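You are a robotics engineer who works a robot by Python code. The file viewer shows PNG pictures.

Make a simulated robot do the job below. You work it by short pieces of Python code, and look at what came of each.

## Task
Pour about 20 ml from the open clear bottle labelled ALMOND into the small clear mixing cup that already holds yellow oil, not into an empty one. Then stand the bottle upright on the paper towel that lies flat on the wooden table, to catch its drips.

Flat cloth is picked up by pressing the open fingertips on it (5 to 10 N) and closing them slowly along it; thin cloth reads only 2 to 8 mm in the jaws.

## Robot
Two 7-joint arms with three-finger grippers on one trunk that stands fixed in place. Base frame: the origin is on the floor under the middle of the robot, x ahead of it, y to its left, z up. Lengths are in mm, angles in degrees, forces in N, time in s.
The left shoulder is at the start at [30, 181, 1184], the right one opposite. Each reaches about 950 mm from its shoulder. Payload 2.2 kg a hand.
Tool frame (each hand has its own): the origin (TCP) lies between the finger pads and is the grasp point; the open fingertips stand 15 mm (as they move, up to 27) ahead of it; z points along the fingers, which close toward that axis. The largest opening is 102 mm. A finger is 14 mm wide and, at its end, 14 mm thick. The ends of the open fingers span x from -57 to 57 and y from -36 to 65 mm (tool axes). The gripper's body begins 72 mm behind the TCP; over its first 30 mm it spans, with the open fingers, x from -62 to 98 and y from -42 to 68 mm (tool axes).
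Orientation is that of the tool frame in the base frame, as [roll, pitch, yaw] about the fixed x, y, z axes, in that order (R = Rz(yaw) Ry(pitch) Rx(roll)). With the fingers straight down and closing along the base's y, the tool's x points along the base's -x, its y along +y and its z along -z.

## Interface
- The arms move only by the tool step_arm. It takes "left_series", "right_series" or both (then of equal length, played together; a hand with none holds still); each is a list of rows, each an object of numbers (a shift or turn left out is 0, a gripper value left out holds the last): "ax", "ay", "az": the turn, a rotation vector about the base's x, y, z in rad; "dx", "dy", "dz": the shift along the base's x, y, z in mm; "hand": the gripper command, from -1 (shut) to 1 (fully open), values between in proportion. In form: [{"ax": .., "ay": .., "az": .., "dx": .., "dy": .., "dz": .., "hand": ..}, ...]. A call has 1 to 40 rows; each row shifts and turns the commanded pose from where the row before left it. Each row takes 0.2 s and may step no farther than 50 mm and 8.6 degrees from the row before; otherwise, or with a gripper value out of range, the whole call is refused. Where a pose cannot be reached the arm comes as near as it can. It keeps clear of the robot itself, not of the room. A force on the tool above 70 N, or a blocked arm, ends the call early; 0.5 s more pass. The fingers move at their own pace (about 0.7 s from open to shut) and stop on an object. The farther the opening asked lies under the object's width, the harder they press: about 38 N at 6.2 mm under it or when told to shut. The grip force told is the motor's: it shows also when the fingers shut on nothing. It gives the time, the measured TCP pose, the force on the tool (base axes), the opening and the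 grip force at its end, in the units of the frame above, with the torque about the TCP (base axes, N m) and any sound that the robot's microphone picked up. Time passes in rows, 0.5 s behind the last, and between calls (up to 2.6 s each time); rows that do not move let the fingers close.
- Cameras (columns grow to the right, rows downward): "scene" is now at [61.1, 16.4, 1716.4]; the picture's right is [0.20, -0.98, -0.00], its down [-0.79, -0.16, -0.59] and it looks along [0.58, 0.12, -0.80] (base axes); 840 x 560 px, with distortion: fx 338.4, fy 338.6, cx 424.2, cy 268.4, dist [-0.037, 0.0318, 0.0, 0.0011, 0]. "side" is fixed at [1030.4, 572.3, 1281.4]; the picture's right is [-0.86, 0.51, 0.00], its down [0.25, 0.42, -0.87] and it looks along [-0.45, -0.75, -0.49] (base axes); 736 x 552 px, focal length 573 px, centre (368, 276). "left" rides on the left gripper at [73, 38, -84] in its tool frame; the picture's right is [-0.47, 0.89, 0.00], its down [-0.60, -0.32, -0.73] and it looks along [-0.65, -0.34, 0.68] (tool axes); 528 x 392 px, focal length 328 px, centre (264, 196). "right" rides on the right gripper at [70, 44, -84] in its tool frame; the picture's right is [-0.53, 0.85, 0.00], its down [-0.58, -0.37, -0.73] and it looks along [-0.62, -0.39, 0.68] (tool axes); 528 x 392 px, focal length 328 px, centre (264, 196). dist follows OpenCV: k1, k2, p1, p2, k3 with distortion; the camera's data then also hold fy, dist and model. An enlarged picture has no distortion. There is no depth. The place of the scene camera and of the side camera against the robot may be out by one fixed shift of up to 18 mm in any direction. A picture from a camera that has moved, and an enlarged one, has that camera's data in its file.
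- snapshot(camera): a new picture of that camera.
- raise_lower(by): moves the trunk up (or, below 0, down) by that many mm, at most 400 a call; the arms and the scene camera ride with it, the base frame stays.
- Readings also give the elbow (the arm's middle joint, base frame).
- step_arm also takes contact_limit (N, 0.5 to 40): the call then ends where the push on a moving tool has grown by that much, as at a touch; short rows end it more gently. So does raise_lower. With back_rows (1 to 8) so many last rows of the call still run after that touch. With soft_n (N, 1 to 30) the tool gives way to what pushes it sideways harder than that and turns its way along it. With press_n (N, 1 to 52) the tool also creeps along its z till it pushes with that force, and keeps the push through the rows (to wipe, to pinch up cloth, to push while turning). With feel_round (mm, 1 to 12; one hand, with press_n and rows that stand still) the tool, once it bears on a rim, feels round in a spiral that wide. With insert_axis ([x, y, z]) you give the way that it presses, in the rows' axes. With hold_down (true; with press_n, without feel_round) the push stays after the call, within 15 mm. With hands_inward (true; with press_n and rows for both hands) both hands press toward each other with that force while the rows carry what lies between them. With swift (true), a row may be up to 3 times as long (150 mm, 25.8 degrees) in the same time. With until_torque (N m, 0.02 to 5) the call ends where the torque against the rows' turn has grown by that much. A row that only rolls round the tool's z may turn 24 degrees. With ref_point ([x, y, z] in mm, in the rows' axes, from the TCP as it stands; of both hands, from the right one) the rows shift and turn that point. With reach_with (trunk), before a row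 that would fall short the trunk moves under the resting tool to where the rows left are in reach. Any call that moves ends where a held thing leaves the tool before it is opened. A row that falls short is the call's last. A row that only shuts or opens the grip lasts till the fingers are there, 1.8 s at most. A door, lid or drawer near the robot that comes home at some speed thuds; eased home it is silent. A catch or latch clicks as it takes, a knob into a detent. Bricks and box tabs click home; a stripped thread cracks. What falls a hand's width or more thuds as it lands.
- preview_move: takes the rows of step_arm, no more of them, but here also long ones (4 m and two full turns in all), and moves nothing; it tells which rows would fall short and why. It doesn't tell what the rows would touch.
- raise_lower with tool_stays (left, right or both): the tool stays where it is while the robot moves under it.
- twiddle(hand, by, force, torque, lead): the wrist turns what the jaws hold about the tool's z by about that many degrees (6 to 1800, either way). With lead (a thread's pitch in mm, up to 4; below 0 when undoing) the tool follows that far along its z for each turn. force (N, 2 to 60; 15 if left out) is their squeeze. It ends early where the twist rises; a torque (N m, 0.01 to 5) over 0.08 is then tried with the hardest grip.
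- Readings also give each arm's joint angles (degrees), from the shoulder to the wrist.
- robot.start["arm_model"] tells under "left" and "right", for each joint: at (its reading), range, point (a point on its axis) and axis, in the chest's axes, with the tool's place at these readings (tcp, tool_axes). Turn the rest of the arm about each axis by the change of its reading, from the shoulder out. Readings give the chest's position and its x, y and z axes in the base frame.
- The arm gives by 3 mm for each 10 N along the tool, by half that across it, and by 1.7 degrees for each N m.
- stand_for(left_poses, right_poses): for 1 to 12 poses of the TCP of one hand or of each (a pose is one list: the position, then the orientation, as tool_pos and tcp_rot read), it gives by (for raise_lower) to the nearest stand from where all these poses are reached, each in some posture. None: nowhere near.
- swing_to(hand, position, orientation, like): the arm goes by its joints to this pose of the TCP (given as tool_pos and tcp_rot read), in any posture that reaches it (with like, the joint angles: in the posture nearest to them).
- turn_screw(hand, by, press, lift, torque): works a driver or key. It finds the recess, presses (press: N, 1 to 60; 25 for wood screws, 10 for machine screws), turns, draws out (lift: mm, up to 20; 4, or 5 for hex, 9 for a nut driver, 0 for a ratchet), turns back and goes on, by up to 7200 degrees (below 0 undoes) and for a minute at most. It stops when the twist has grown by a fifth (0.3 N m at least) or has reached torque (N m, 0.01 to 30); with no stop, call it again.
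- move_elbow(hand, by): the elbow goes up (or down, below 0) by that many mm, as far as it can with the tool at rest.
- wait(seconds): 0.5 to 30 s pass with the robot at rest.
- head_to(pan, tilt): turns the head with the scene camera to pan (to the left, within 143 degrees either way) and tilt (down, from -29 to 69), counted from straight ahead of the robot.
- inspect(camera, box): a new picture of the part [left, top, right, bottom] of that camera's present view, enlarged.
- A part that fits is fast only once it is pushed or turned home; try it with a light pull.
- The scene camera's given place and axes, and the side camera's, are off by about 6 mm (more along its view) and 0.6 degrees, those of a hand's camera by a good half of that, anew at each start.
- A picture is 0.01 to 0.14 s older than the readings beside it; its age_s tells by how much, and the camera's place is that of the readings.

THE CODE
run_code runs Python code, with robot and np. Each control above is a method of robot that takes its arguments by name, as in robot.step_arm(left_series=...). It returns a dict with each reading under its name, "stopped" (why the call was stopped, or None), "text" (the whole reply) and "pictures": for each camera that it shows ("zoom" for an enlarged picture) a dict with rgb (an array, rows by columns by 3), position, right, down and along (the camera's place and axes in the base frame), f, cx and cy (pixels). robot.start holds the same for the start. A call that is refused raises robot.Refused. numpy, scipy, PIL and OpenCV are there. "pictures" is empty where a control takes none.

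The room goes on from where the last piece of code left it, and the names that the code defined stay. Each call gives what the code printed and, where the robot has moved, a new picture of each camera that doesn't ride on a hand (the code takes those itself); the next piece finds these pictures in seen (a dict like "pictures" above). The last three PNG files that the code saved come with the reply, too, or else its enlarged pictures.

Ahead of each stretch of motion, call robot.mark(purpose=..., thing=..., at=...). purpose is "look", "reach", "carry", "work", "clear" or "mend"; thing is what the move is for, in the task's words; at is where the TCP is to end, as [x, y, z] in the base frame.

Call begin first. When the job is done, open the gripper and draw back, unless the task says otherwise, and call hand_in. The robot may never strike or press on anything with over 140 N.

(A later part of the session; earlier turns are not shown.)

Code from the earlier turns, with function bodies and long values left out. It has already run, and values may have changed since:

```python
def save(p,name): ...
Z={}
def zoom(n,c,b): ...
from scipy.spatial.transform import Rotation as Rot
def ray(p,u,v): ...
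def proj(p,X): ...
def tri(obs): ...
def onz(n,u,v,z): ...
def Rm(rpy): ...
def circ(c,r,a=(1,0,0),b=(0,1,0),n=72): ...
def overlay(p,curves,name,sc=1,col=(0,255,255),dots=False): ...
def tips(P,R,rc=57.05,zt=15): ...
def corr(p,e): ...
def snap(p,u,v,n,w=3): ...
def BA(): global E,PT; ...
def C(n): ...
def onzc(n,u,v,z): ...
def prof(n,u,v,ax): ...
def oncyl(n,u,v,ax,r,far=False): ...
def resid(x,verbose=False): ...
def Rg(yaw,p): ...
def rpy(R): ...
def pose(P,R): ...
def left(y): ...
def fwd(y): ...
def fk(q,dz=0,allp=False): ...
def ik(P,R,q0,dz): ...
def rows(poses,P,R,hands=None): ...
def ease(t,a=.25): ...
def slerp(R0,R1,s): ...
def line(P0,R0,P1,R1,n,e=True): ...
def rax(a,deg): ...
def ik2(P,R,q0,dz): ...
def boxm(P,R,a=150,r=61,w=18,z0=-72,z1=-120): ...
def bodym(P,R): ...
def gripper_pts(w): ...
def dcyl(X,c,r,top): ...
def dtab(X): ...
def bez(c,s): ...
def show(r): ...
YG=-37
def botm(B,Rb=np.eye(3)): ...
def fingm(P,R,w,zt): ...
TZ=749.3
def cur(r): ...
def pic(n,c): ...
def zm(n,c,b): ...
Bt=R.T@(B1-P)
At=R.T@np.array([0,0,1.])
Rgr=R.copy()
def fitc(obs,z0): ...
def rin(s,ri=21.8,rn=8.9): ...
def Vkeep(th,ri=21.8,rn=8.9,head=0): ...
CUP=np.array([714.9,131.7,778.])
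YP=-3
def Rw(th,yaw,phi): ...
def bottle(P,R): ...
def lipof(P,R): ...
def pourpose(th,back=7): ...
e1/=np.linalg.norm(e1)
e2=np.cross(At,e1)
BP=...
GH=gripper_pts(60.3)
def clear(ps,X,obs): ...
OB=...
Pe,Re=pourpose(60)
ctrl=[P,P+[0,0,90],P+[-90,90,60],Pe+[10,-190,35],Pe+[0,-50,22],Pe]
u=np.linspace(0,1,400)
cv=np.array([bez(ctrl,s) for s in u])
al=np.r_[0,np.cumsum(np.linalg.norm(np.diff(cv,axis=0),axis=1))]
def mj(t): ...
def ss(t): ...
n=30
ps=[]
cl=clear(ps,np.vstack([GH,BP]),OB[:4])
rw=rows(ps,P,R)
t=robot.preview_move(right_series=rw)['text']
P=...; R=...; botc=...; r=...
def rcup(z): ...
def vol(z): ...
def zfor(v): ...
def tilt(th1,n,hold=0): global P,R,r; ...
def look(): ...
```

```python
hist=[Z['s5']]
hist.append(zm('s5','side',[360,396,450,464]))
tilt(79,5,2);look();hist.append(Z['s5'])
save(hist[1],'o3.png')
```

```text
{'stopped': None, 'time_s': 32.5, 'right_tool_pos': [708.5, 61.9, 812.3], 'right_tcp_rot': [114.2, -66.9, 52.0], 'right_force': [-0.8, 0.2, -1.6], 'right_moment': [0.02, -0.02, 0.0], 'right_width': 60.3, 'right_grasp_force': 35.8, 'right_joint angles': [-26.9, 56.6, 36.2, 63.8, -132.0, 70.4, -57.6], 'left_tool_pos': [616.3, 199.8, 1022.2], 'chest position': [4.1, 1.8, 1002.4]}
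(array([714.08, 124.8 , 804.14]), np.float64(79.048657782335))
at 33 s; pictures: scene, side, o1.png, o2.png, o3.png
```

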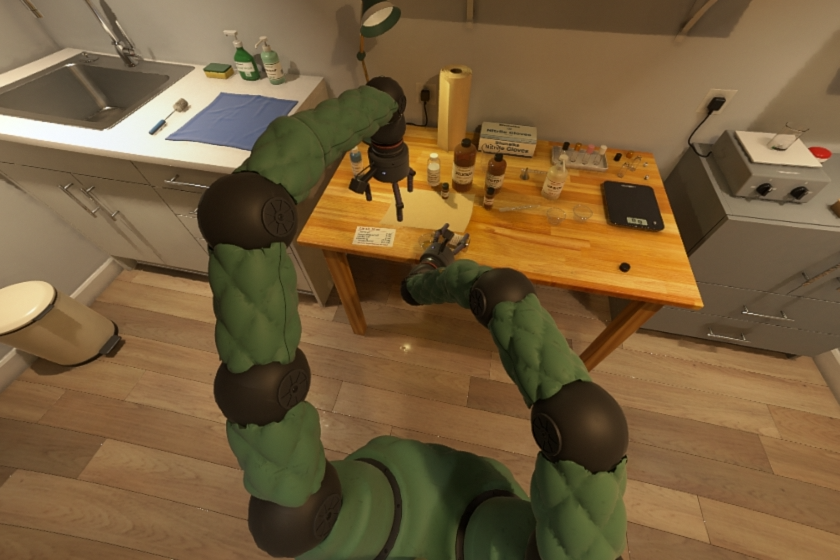

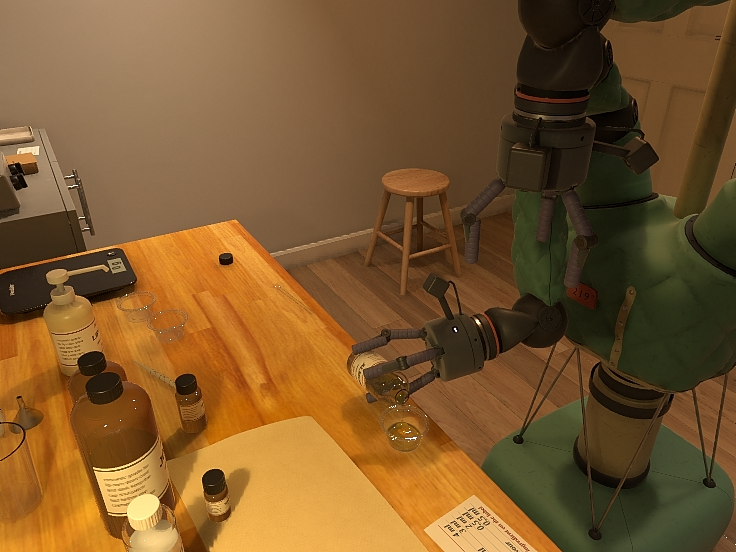

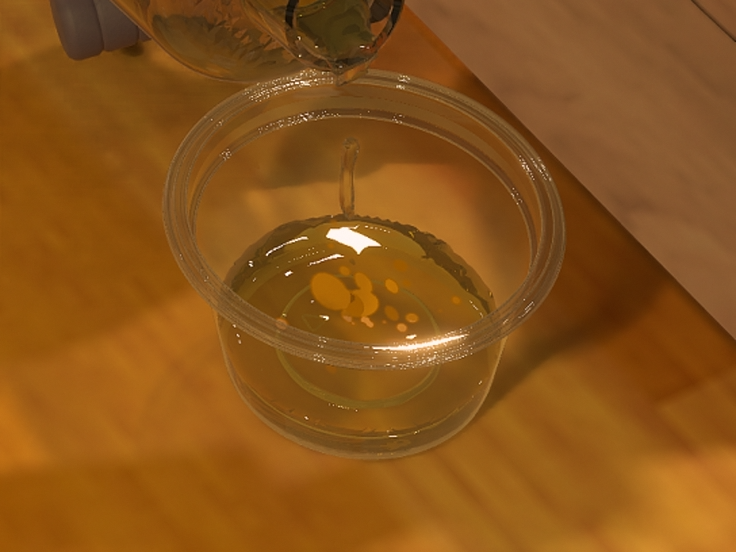

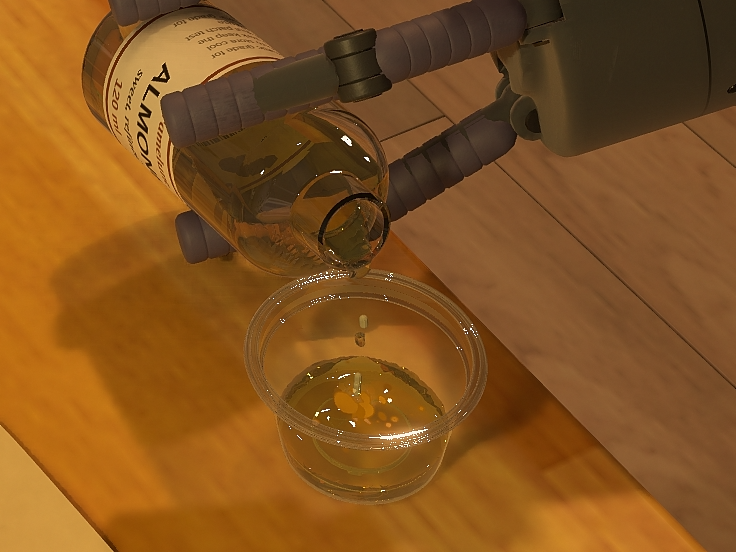

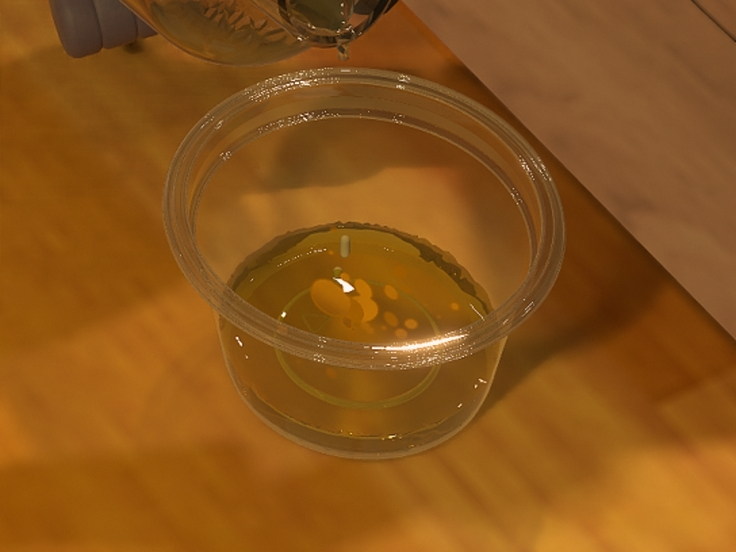

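```python
hist.append(zm('s5','side',[360,396,450,464]));save(hist[-1],'o1.png')
tilt(81.5,5,2);hist.append(zm('s5','side',[360,396,450,464]));save(hist[-1],'o2.png')
save(zm('l5','left',[206,70,296,136]),'o3.png')
```

```text
{'stopped': None, 'time_s': 37.8, 'right_tool_pos': [709.3, 63.2, 814.1], 'right_tcp_rot': [111.6, -64.8, 54.1], 'right_force': [0.8, 0.1, -1.4], 'right_moment': [-0.02, -0.05, -0.02], 'right_width': 60.2, 'right_grasp_force': 35.7, 'right_joint angles': [-27.2, 57.0, 35.7, 63.6, -131.3, 70.9, -60.3], 'left_tool_pos': [616.2, 199.8, 1022.3], 'chest position': [4.1, 1.8, 1002.4]}
(array([715.17, 125.69, 803.36]), np.float64(81.38394325535184))
at 39 s; pictures: scene, side, o1.png, o2.png, o3.png
```

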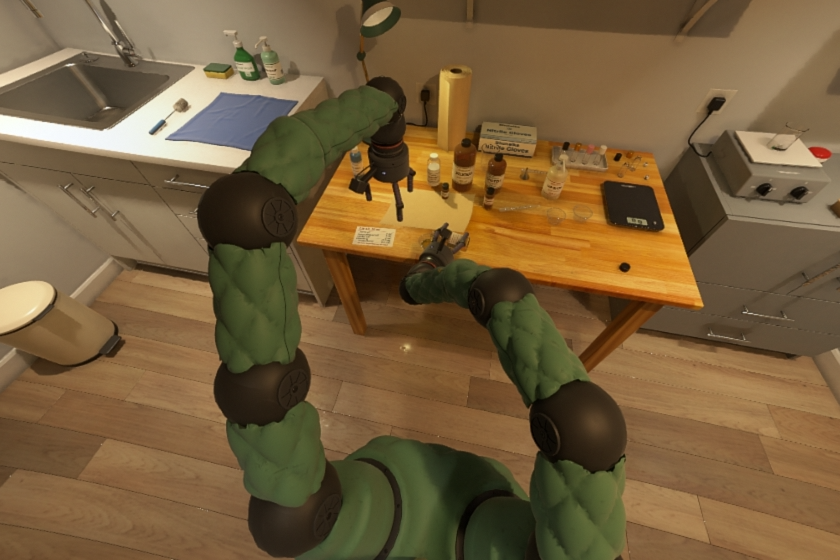

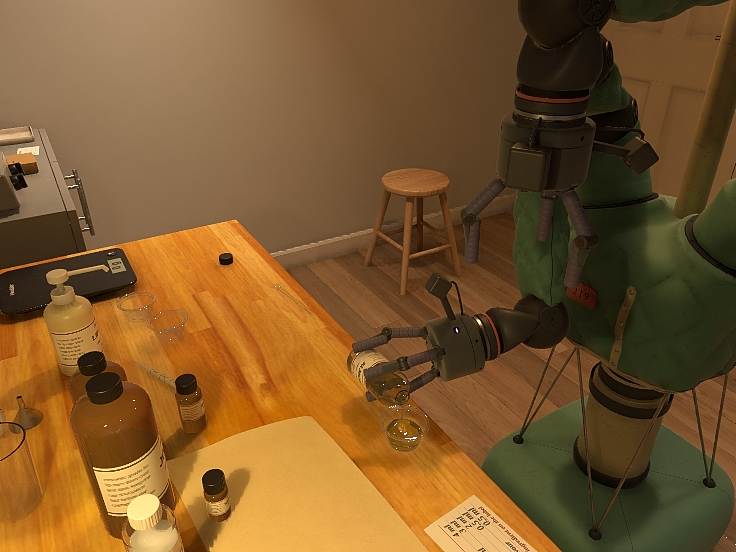

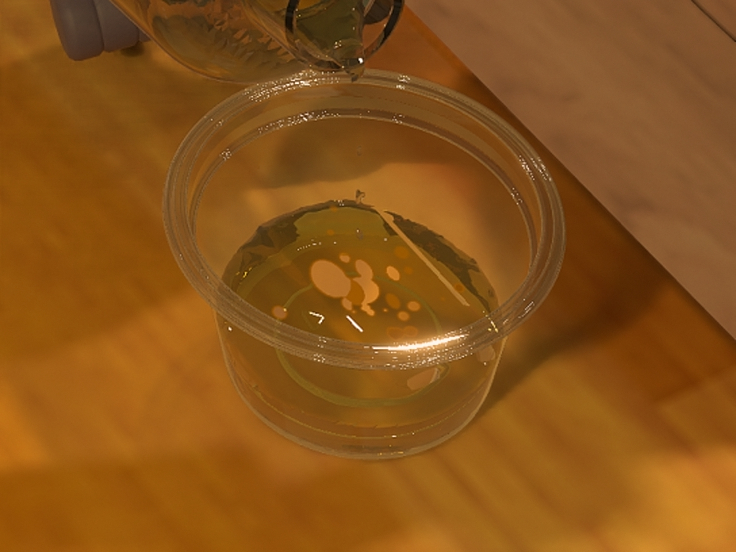

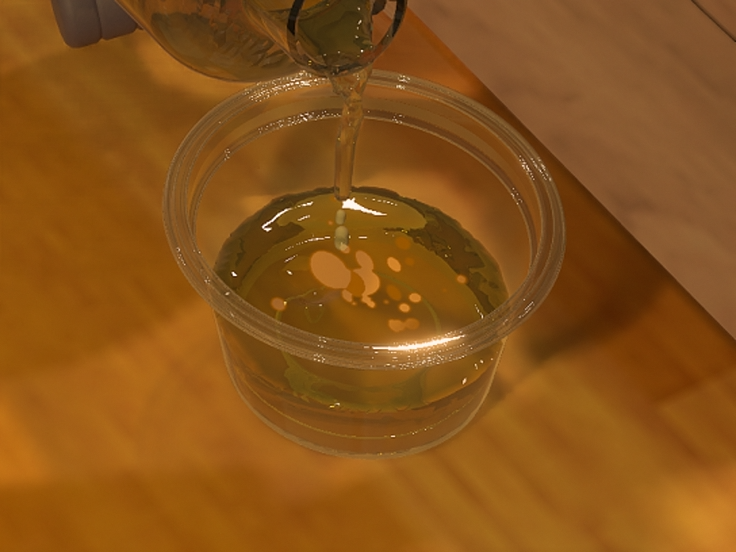

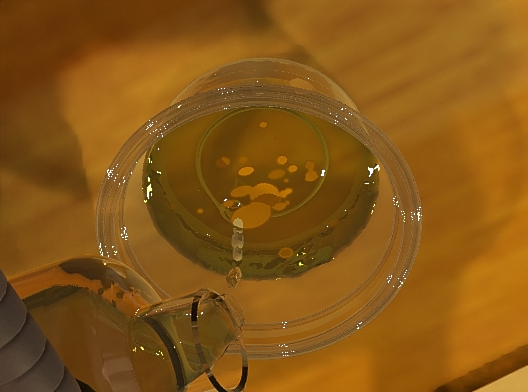

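```python
q=robot.inspect(camera='side',box=[360,396,450,464]);hist.append(q['pictures']['zoom']);save(hist[-1],'o1.png');print(q.get('time_s'))
```

```text
None
at 41 s; pictures: o1.png
```

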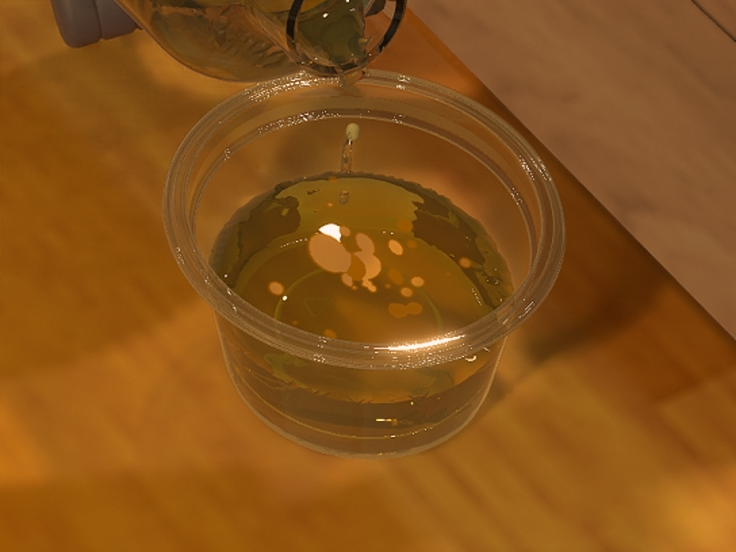

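```python
tilt(82.2,3,1);hist.append(zm('s5','side',[360,396,450,464]));save(hist[-1],'o1.png')
```

```text
{'stopped': None, 'time_s': 42.2, 'right_tool_pos': [707.8, 60.7, 816.7], 'right_tcp_rot': [110.3, -64.1, 55.3], 'right_force': [0.3, -0.4, -2.3], 'right_moment': [0.0, 0.0, -0.01], 'right_width': 60.2, 'right_grasp_force': 36.0, 'right_joint angles': [-27.1, 56.8, 35.7, 63.8, -131.5, 71.1, -61.1], 'left_tool_pos': [616.2, 199.8, 1022.2], 'chest position': [4.1, 1.7, 1002.4]}
(array([713.63, 123.02, 804.99]), np.float64(82.27506650251765))
at 42 s; pictures: scene, side, o1.png
```

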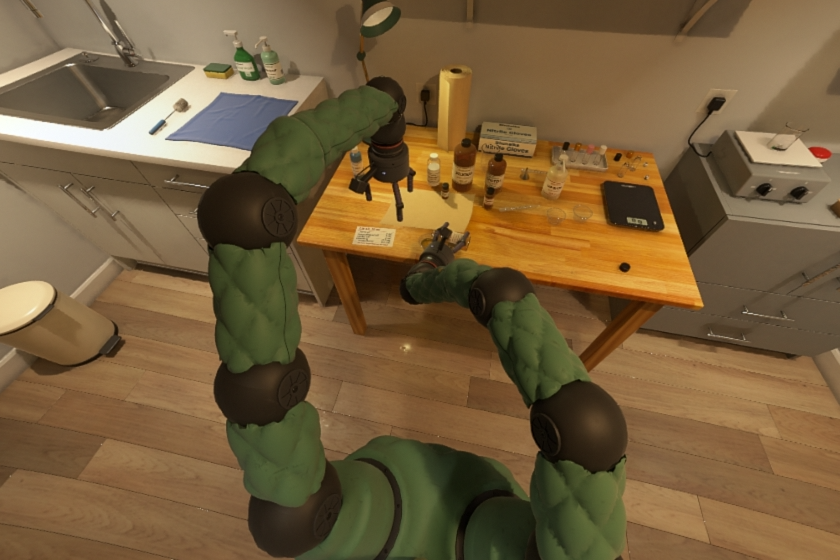

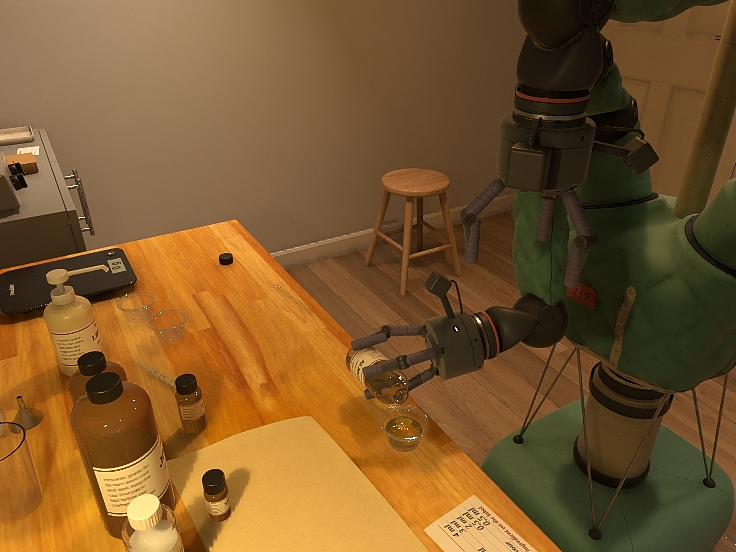

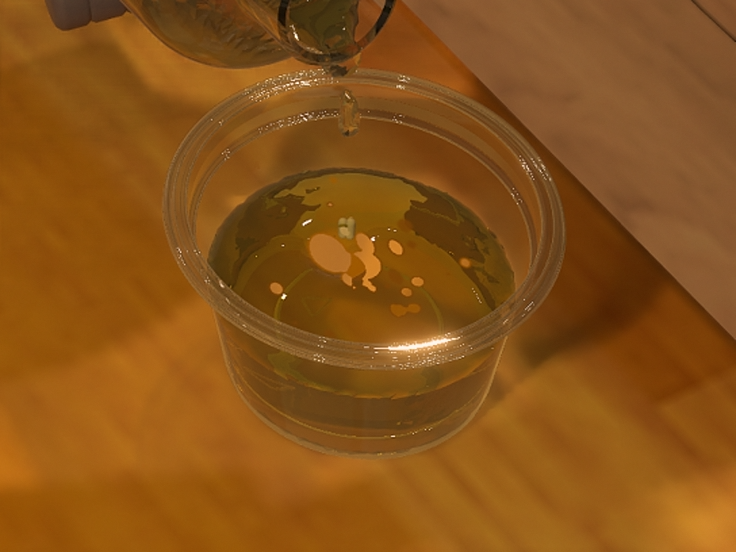

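```python
hist.append(zm('s5','side',[360,396,450,464]));save(hist[-1],'o1.png')
save(zm('l5','left',[206,70,296,136]),'o2.png')
```

```text
at 46 s; pictures: o1.png, o2.png
```

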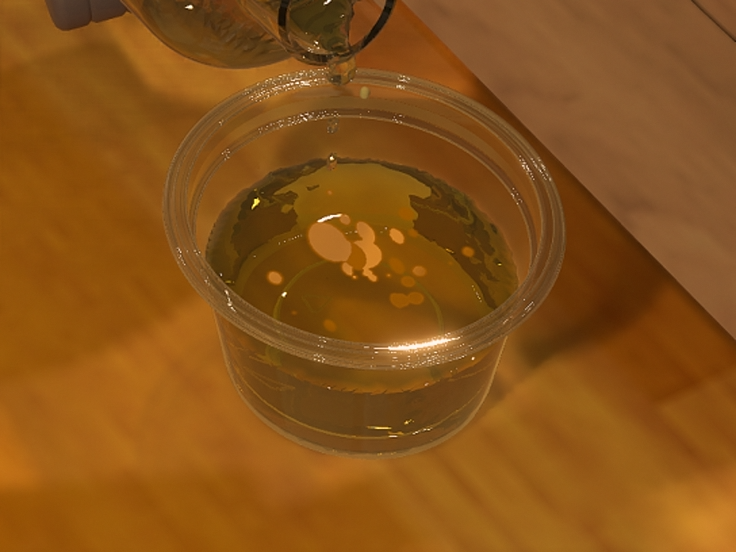

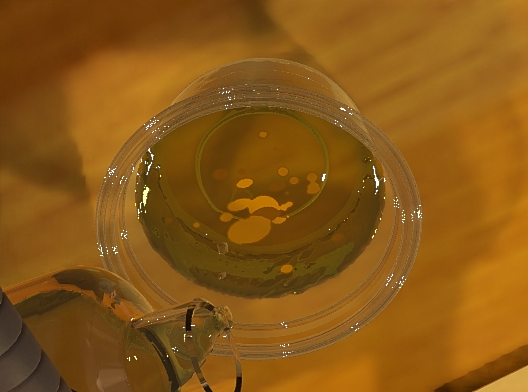

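```python
P,R=cur(r);th0=lipof(P,R)[1];P0,R0=pourpose(th0);dP=P-P0;ps=[(P,R)]*5;n=10
for i in range(1,n+1):
    s=ss(i/n);p,q=pourpose(th0+(52-th0)*s,back=7-7*s);ps.append((p+dP*(1-s)+[0,0,4*s],q))
print(clear(ps,np.vstack([GH,BP]),OB[:1]).min(0))
robot.mark(purpose='work',thing='end the pour from the ALMOND bottle',at=[float(a) for a in ps[-1][0]])
r=robot.step_arm(right_series=rows(ps,P,R));show(r);P,R=cur(r);print(lipof(P,R))
look()
```

```text
[13.62  5.49]
{'stopped': None, 'time_s': 49.0, 'right_tool_pos': [709.2, 72.5, 819.8], 'right_tcp_rot': [-159.9, -74.7, -31.2], 'right_force': [-0.8, 0.4, -1.0], 'right_moment': [0.03, 0.01, 0.02], 'right_width': 60.2, 'right_grasp_force': 35.7, 'right_joint angles': [-26.9, 51.3, 38.6, 65.2, -132.6, 62.2, -33.0], 'left_tool_pos': [616.3, 199.8, 1022.2], 'chest position': [4.1, 1.7, 1002.4]}
(array([715.22, 132.36, 840.67]), np.float64(52.51220588860036))
at 49 s; pictures: scene, side, o1.png, o2.png, o3.png
```

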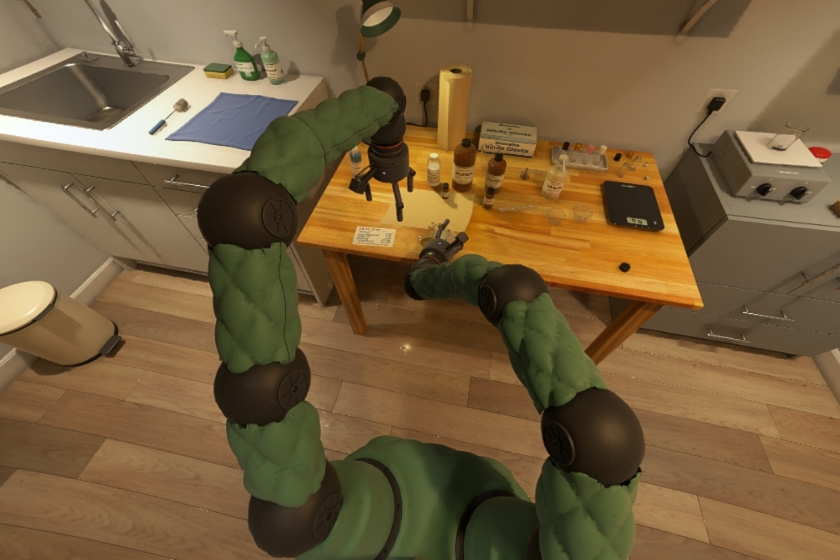

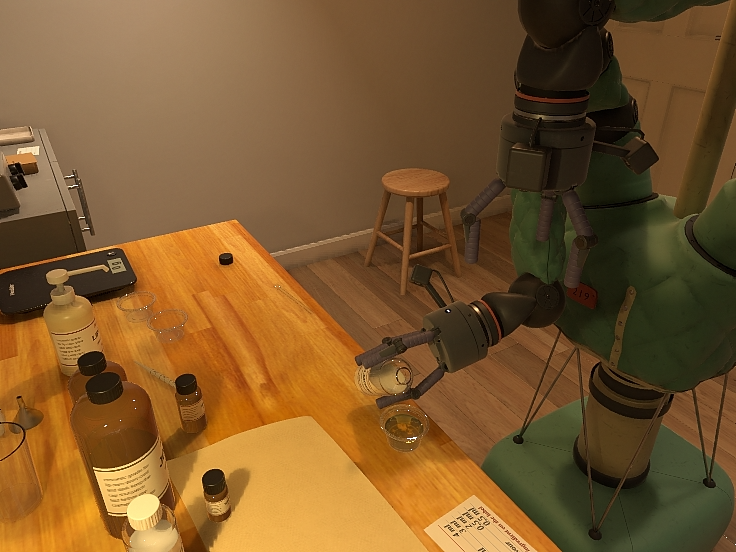

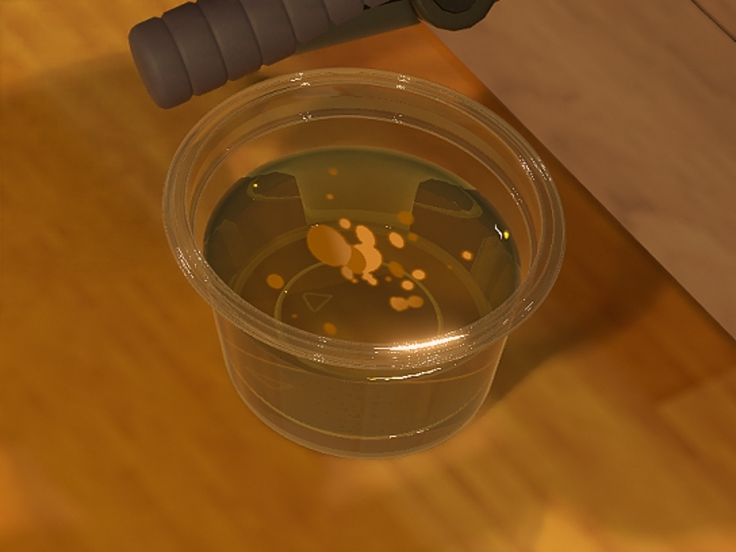

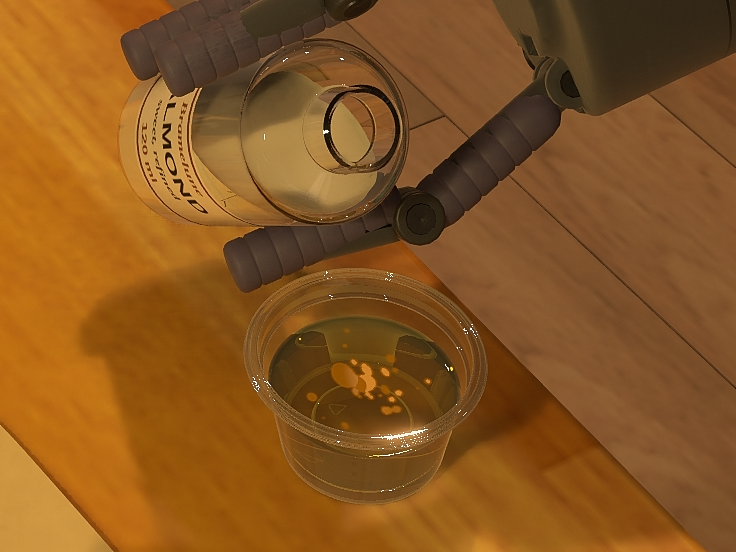

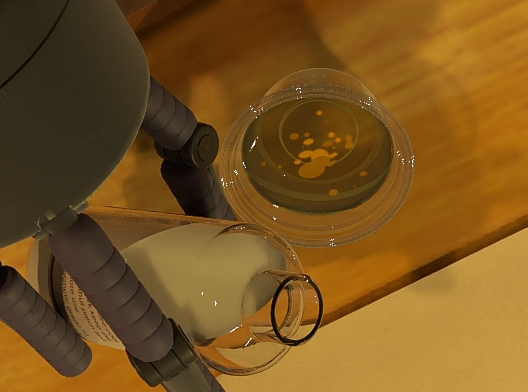

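```python
YL=6;RP=Rw(0,YL,0);BL=np.array([888,84,TZ+.5]);PP=BL-RP@Bt
P,R=cur(r);Pa=PP+[0,0,8]
ctrl=[P,P+[0,-20,45],P+[90,-25,55],Pa+[-8,-1,50],Pa]
cv=np.array([bez(ctrl,s) for s in u]) if False else np.array([bez(ctrl,s) for s in np.linspace(0,1,400)])
al=np.r_[0,np.cumsum(np.linalg.norm(np.diff(cv,axis=0),axis=1))];n=17
ps=[(bez(ctrl,np.interp(ss(i/n)*al[-1],al,np.linspace(0,1,400))),slerp(R,RP,ss(i/n/.65))) for i in range(1,n+1)]
X=np.vstack([GH,BP]);ob=[OB[0]]+OB[4:]
cl=clear(ps,X,ob);print(np.c_[[p for p,_ in ps],cl]);cf=clear([(PP,RP)],X,ob);print(cf,clear([(PP+[0,0,4],RP)],gripper_pts(80),ob))
rw=rows(ps,P,R);t=robot.preview_move(right_series=rw+[dict(dz=-12)])['text'];print(t)
if 'every row' in t and cl.min()>5 and cf[0,1:].min()>8:
    robot.mark(purpose='carry',thing='ALMOND bottle to the paper towel',at=[float(a) for a in PP])
    r=robot.step_arm(right_series=rw);show(r);P,R=cur(r);print(P-Pa,bottle(P,R))
    zm('s7','side',[170,370,440,552]);overlay(C('s7'),botc(P,R),'o1.png',1.5,dots=True)
    save(zm('l7','left',[180,60,380,240]),'o2.png')
    pic('r7','right');overlay(C('r7'),botc(P,R),'o3.png',2,dots=True)
```

```text
[[709.27  71.61 821.81  14.88   6.61 200.26 196.83 239.29]
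 [710.24  69.11 827.43  19.44  12.86 201.57 195.64 238.27]
 [714.09  65.53 835.57  26.37  22.53 201.59 191.71 234.49]
 [722.51  61.86 844.25  34.16  34.56 195.92 183.72 226.32]
 [735.36  59.05 851.61  41.36  42.23 184.36 172.23 213.84]
 [751.41  57.48 856.91  47.42  45.03 170.15 157.69 198.29]
 [769.47  57.16 860.05  52.18  50.11 154.32 141.28 180.79]
 [788.57  57.97 861.08  55.4   54.98 136.05 124.94 162.2 ]
 [807.87  59.74 860.04  56.62  52.86 115.79 109.8  143.25]
 [826.59  62.26 856.94  55.3   50.76  96.25  96.77 124.67]
 [843.92  65.25 851.78  50.88  49.23  78.6   86.27 107.21]
 [859.    68.35 844.62  43.72  45.7   63.6   78.77  91.84]
 [870.9   71.13 835.77  34.87  40.04  51.74  74.58  79.68]
 [878.93  73.15 826.19  25.29  33.41  42.12  72.73  71.46]
 [883.22  74.21 817.54  16.64  27.74  35.68  72.04  67.08]
 [884.93  74.58 811.56  10.66  24.16  32.62  70.78  65.34]
 [885.33  74.64 809.4    8.5   22.72  31.95  70.42  64.94]]
[[ 0.5  17.19 31.82 69.66 64.94]] [[ 5.01 19.74 36.9  66.91 67.57]]
every row is in reach
{'stopped': None, 'time_s': 52.8, 'right_tool_pos': [887.6, 75.7, 809.7], 'right_tcp_rot': [-106.1, -29.3, -76.0], 'right_force': [-0.7, 0.3, -1.3], 'right_moment': [-0.05, -0.01, 0.01], 'right_width': 60.2, 'right_grasp_force': 36.5, 'right_joint angles': [-15.3, 76.9, 20.5, 31.6, -147.8, 27.2, 13.7], 'left_tool_pos': [616.3, 199.8, 1022.3], 'chest position': [4.9, 1.6, 1004.1]}
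[2.27 1.06 0.3 ] (array([890.44,  85.09, 758.12]), array([-0., -0.,  1.]))
at 53 s; pictures: scene, side, o1.png, o2.png, o3.png
```

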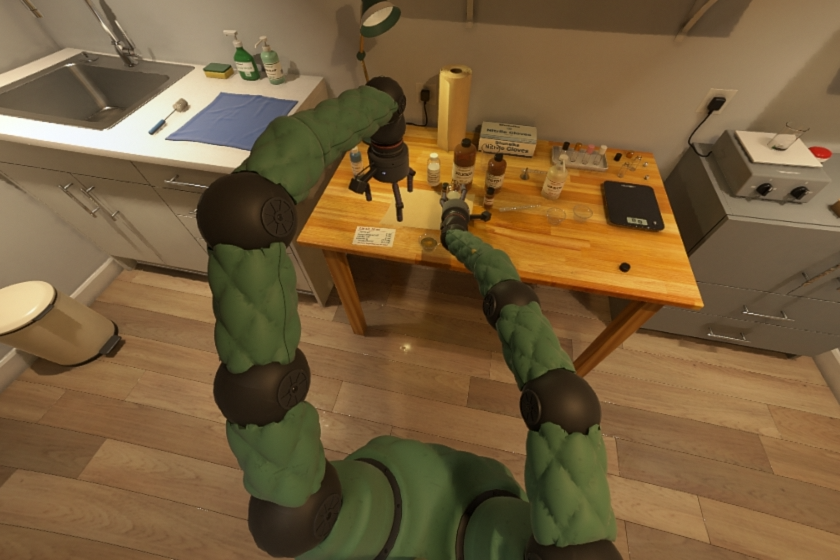

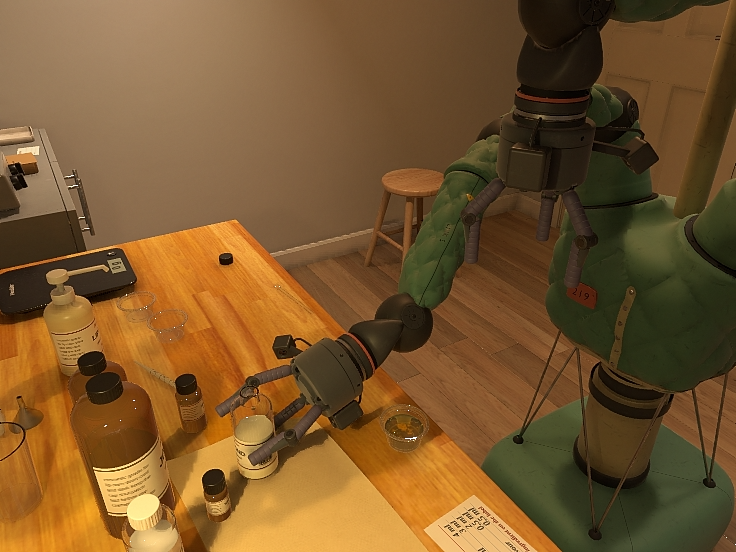

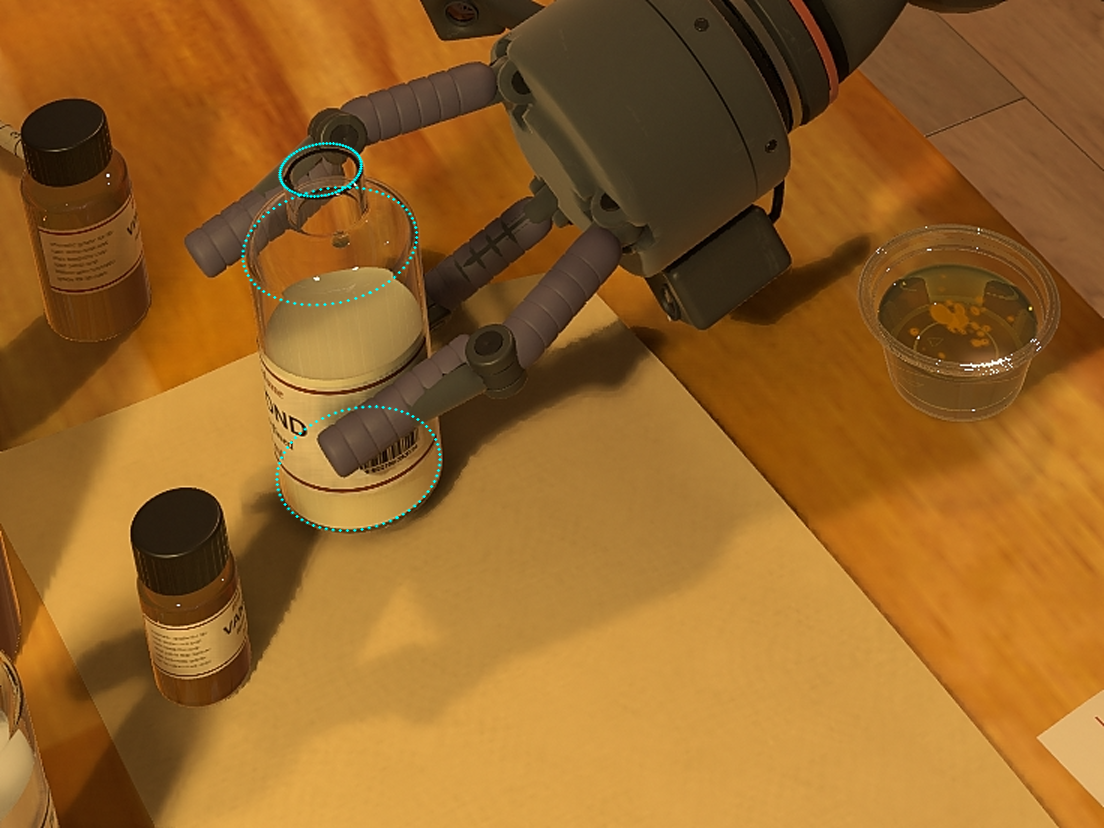

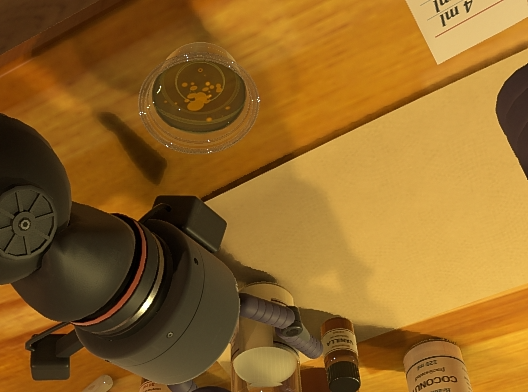

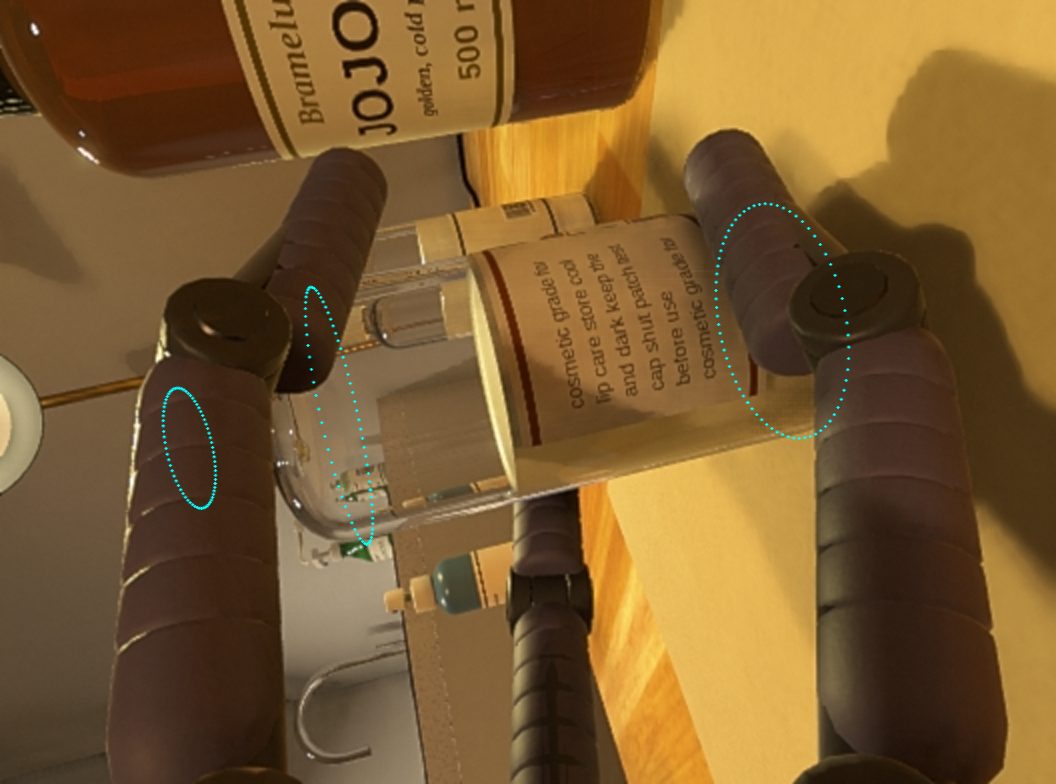

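```python
robot.mark(purpose='carry',thing='ALMOND bottle onto the paper towel',at=[float(P[0]),float(P[1]),float(PP[2])])
r=robot.step_arm(right_series=[dict(dz=-2)]*2+[dict(dz=-1)]*8,contact_limit=3);show(r);P,R=cur(r);print(bottle(P,R))
save(zm('s8','side',[190,375,350,495]),'o1.png')
```

```text
{'stopped': "stopped in row 10 (right hand): the force on the tool changed by as much as was asked; the commanded pose now lies on the row's line, as far along as the tool got", 'time_s': 55.4, 'right_tool_pos': [886.0, 74.9, 800.8], 'right_tcp_rot': [-106.2, -29.2, -76.1], 'right_force': [0.8, 1.5, 1.7], 'right_moment': [0.01, -0.03, -0.01], 'right_width': 60.2, 'right_grasp_force': 35.9, 'right_joint angles': [-15.0, 78.0, 20.5, 30.7, -148.5, 27.2, 14.4], 'left_tool_pos': [616.3, 199.8, 1022.2], 'chest position': [4.7, 1.6, 1004.1]}
(array([888.77,  84.35, 749.22]), array([-0., -0.,  1.]))
at 55 s; pictures: scene, side, o1.png
```

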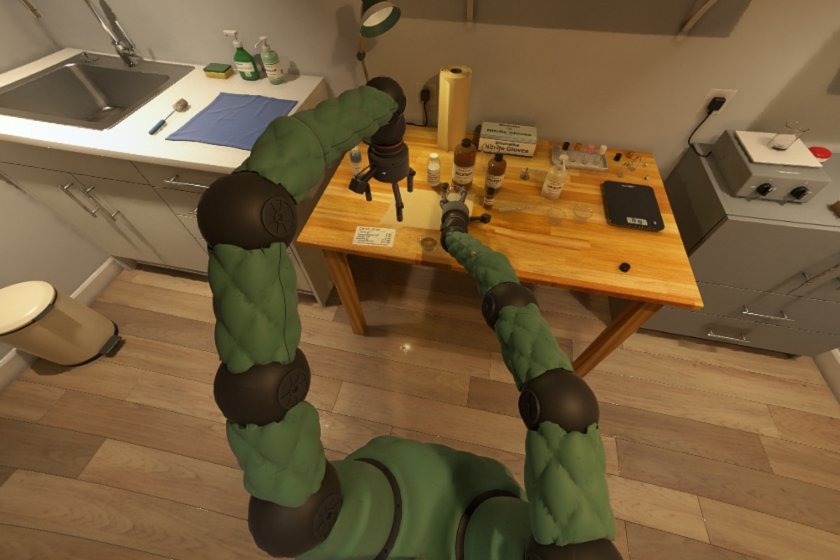

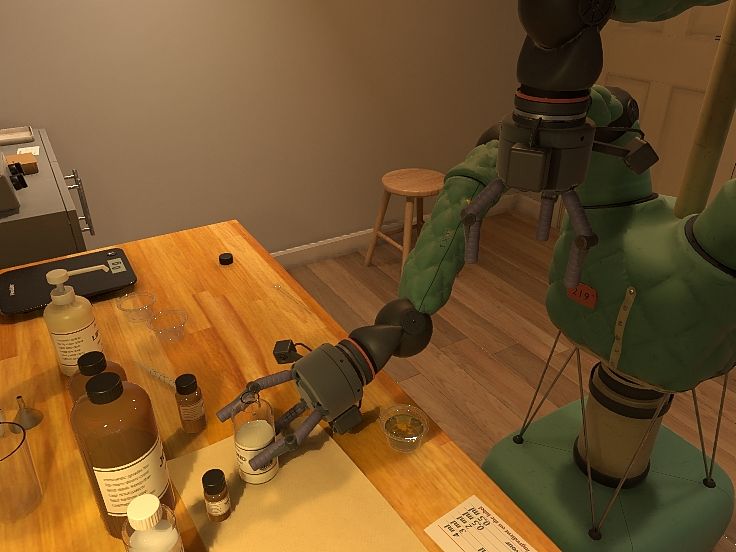

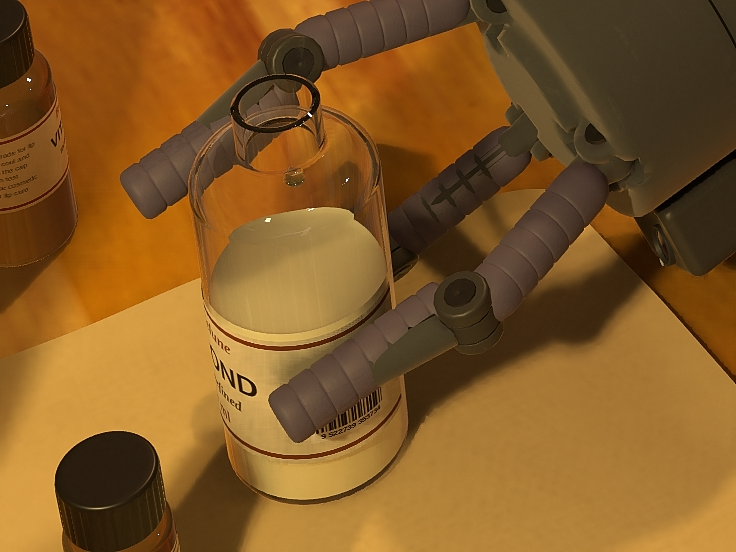

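```python
Bf=bottle(P,R)[0]
Pend=P-150*fwd(YL)-25*left(YL)+[0,0,115]
ctrl=[P,P-5*left(YL)-6*fwd(YL)+[0,0,22],P-1*left(YL)-50*fwd(YL)+[0,0,55],P-1*left(YL)-100*fwd(YL)+[0,0,85],Pend]
n=13
ps=[(bez(ctrl,ss(i/n)),rax([0,0,1],-8*ss((i/n-.45)/.55))@R) for i in range(1,n+1)]
hs=[.55,.65,.75,.9]+[1.]*(n-4);ws=[72,74,80,86,94]+[100]*(n-5)
print(np.vstack([clear([a],gripper_pts(w),[(Bf,23.1,862)]+ob) for a,w in zip(ps,ws)]))
rw=[dict(hand=.44),{},{}]+rows(ps,P,R,hs)
t=robot.preview_move(right_series=rw)['text'];print(t)
if 'every row' in t:
    robot.mark(purpose='clear',thing='ALMOND bottle on the paper towel',at=[float(a) for a in Pend])
    r=robot.step_arm(right_series=rw);show(r)
    save(zm('s9','side',[190,385,330,490]),'o1.png')
    save(zm('s10','side',[150,340,470,552]),'o2.png')
    save(zm('l9','left',[190,50,400,250]),'o3.png')
```

```text
[[  4.76   0.9   17.73  34.33  67.12  66.4 ]
 [  8.4    2.06  19.94  36.77  67.05  68.66]
 [ 13.34   4.44  23.57  43.61  68.42  74.23]
 [ 20.84   6.42  29.32  55.54  72.76  83.65]
 [ 29.74  14.95  36.57  73.02  79.84  97.6 ]
 [ 40.81  27.58  44.6   94.65  91.48 115.16]
 [ 54.68  40.95  53.01 117.1  106.13 134.87]
 [ 68.33  57.73  65.07 140.19 122.87 156.11]
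 [ 80.97  76.19  79.56 162.02 140.72 177.33]
 [ 91.91  93.16  94.42 181.25 157.69 197.06]
 [100.51 106.84 107.39 196.37 171.73 213.25]
 [106.14 115.84 116.27 206.32 181.23 224.21]
 [108.16 119.04 119.55 209.9  184.7  227.67]]
every row is in reach
{'stopped': None, 'time_s': 59.6, 'right_tool_pos': [739.0, 35.4, 915.4], 'right_tcp_rot': [-106.3, -29.1, -83.9], 'right_force': [-0.2, -0.4, 0.4], 'right_moment': [0.03, 0.02, 0.0], 'right_width': 99.6, 'right_grasp_force': 0.0, 'right_joint angles': [-22.4, 33.6, 44.6, 66.8, -140.5, 48.3, 17.5], 'left_tool_pos': [616.2, 199.6, 1022.3], 'chest position': [4.5, 2.1, 1004.3]}
at 60 s; pictures: scene, side, o1.png, o2.png, o3.png
```

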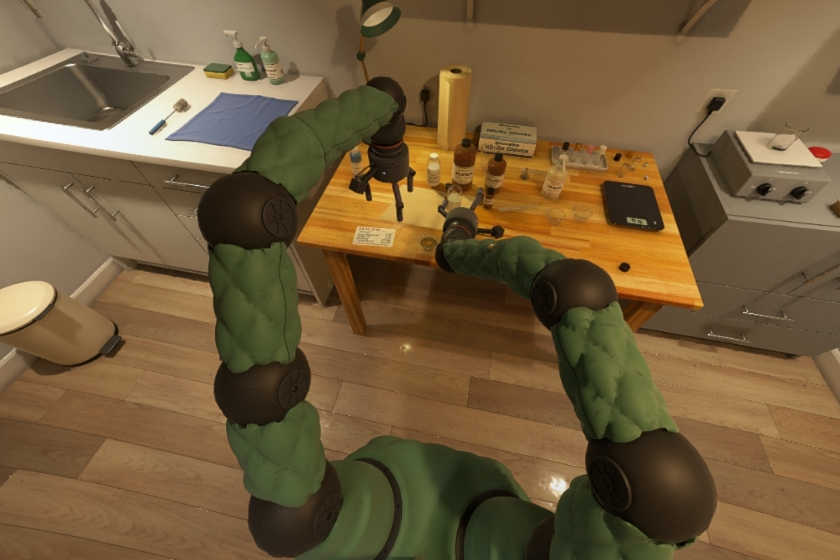

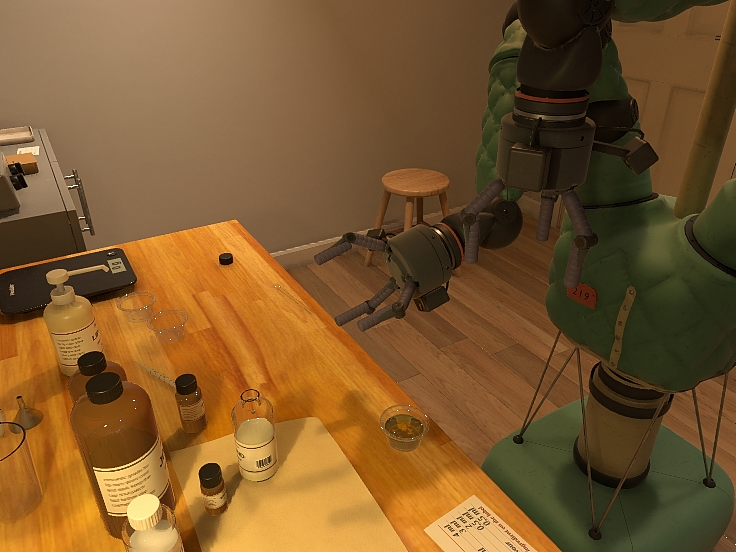

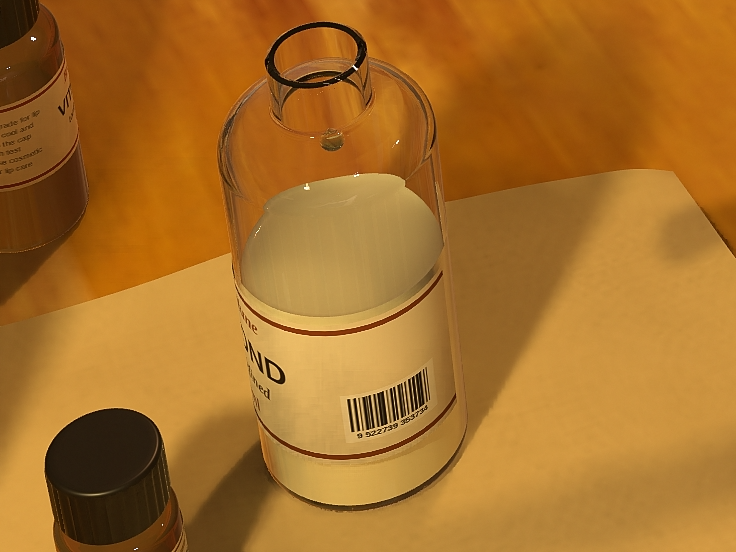

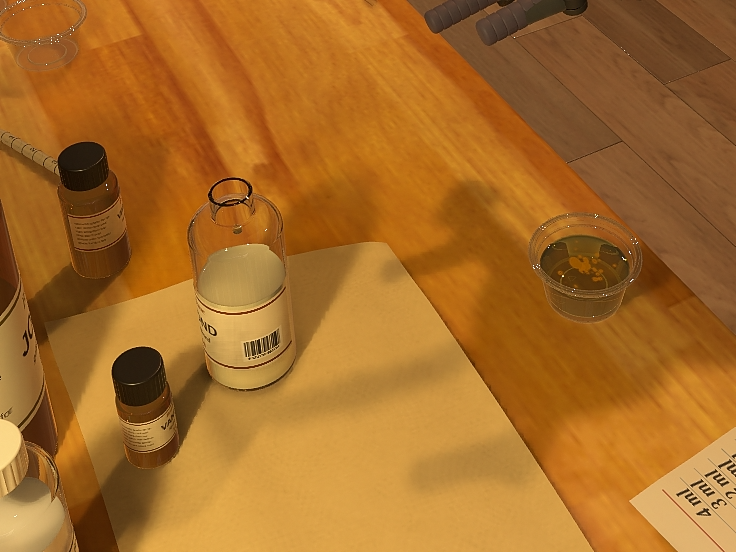

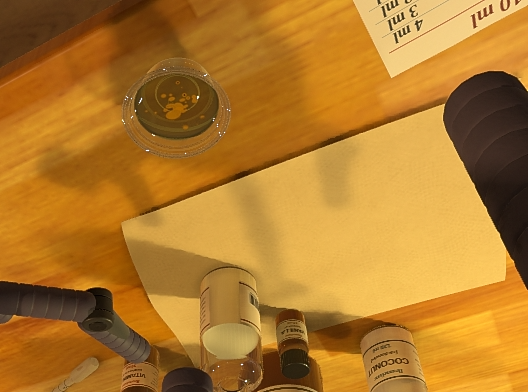

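```python
m=onzc('s9',316,54,748.3+112);print('mouth',m)
print('level now',oncyl('s9',335,317,m,22),'label line',oncyl('s9',335,333,m,23.1),'base',oncyl('s9',380,510,m,22.5))
M=PT['mouth'];print('level before',oncyl('bd',345,237,M,22),'label line',oncyl('bd',345,308,M,23.1),'base',oncyl('bd',390,486,M,22.5))
print('vanilla',onzc('s10',137,364,PT['van'][2]),PT['van'])
a,b=onzc('l9',121,223,749),onzc('l9',442,104,749);a0,b0=onzc('tl',71,210,749),onzc('tl',454,29,749)
print(a,a0,np.degrees(np.arctan2(*(b-a)[:2])),np.degrees(np.arctan2(*(b0-a0)[:2])))
zm('s5','side',[360,396,450,464]);overlay(C('s5'),[circ(np.r_[CUP[:2],zfor(20)],rcup(zfor(20)))],'o1.png',dots=True)
save(zm('s11','side',[150,340,470,552]),'o2.png')
save(zm('e1','scene',[340,130,540,270]),'o3.png')
```

```text
mouth [887.86  81.28 860.3 ]
level now [896.81 101.38 807.34] label line [897.51 102.27 803.85] base [893.08 103.16 748.63]
level before [ 860.66 -441.48  823.22] label line [ 864.15 -441.28  803.07] base [ 861.46 -441.14  747.62]
vanilla [949.42 109.7  805.89] [948.6  120.07 805.89]
[790.68  41.22 749.  ] [796.74  34.61 749.  ] 2.753896541234662 -2.9136324488463377
at 60 s; pictures: o1.png, o2.png, o3.png
```

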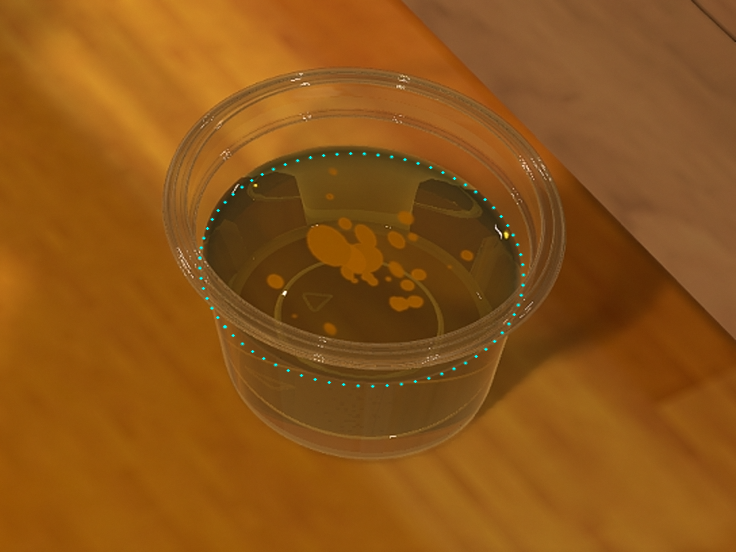

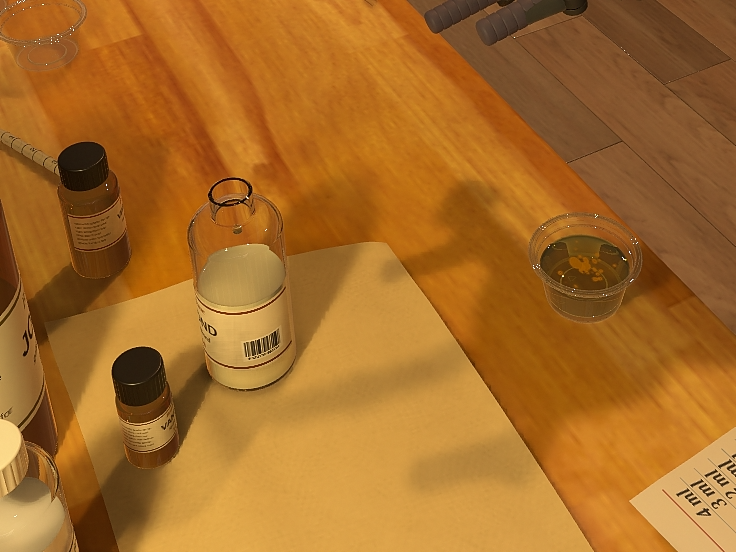

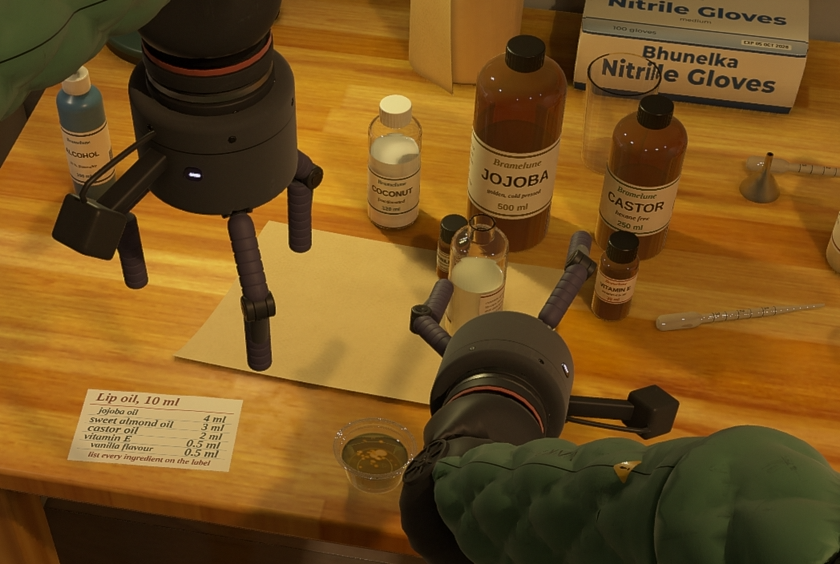

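Request:
hand_in()

```text
Handed in.
```

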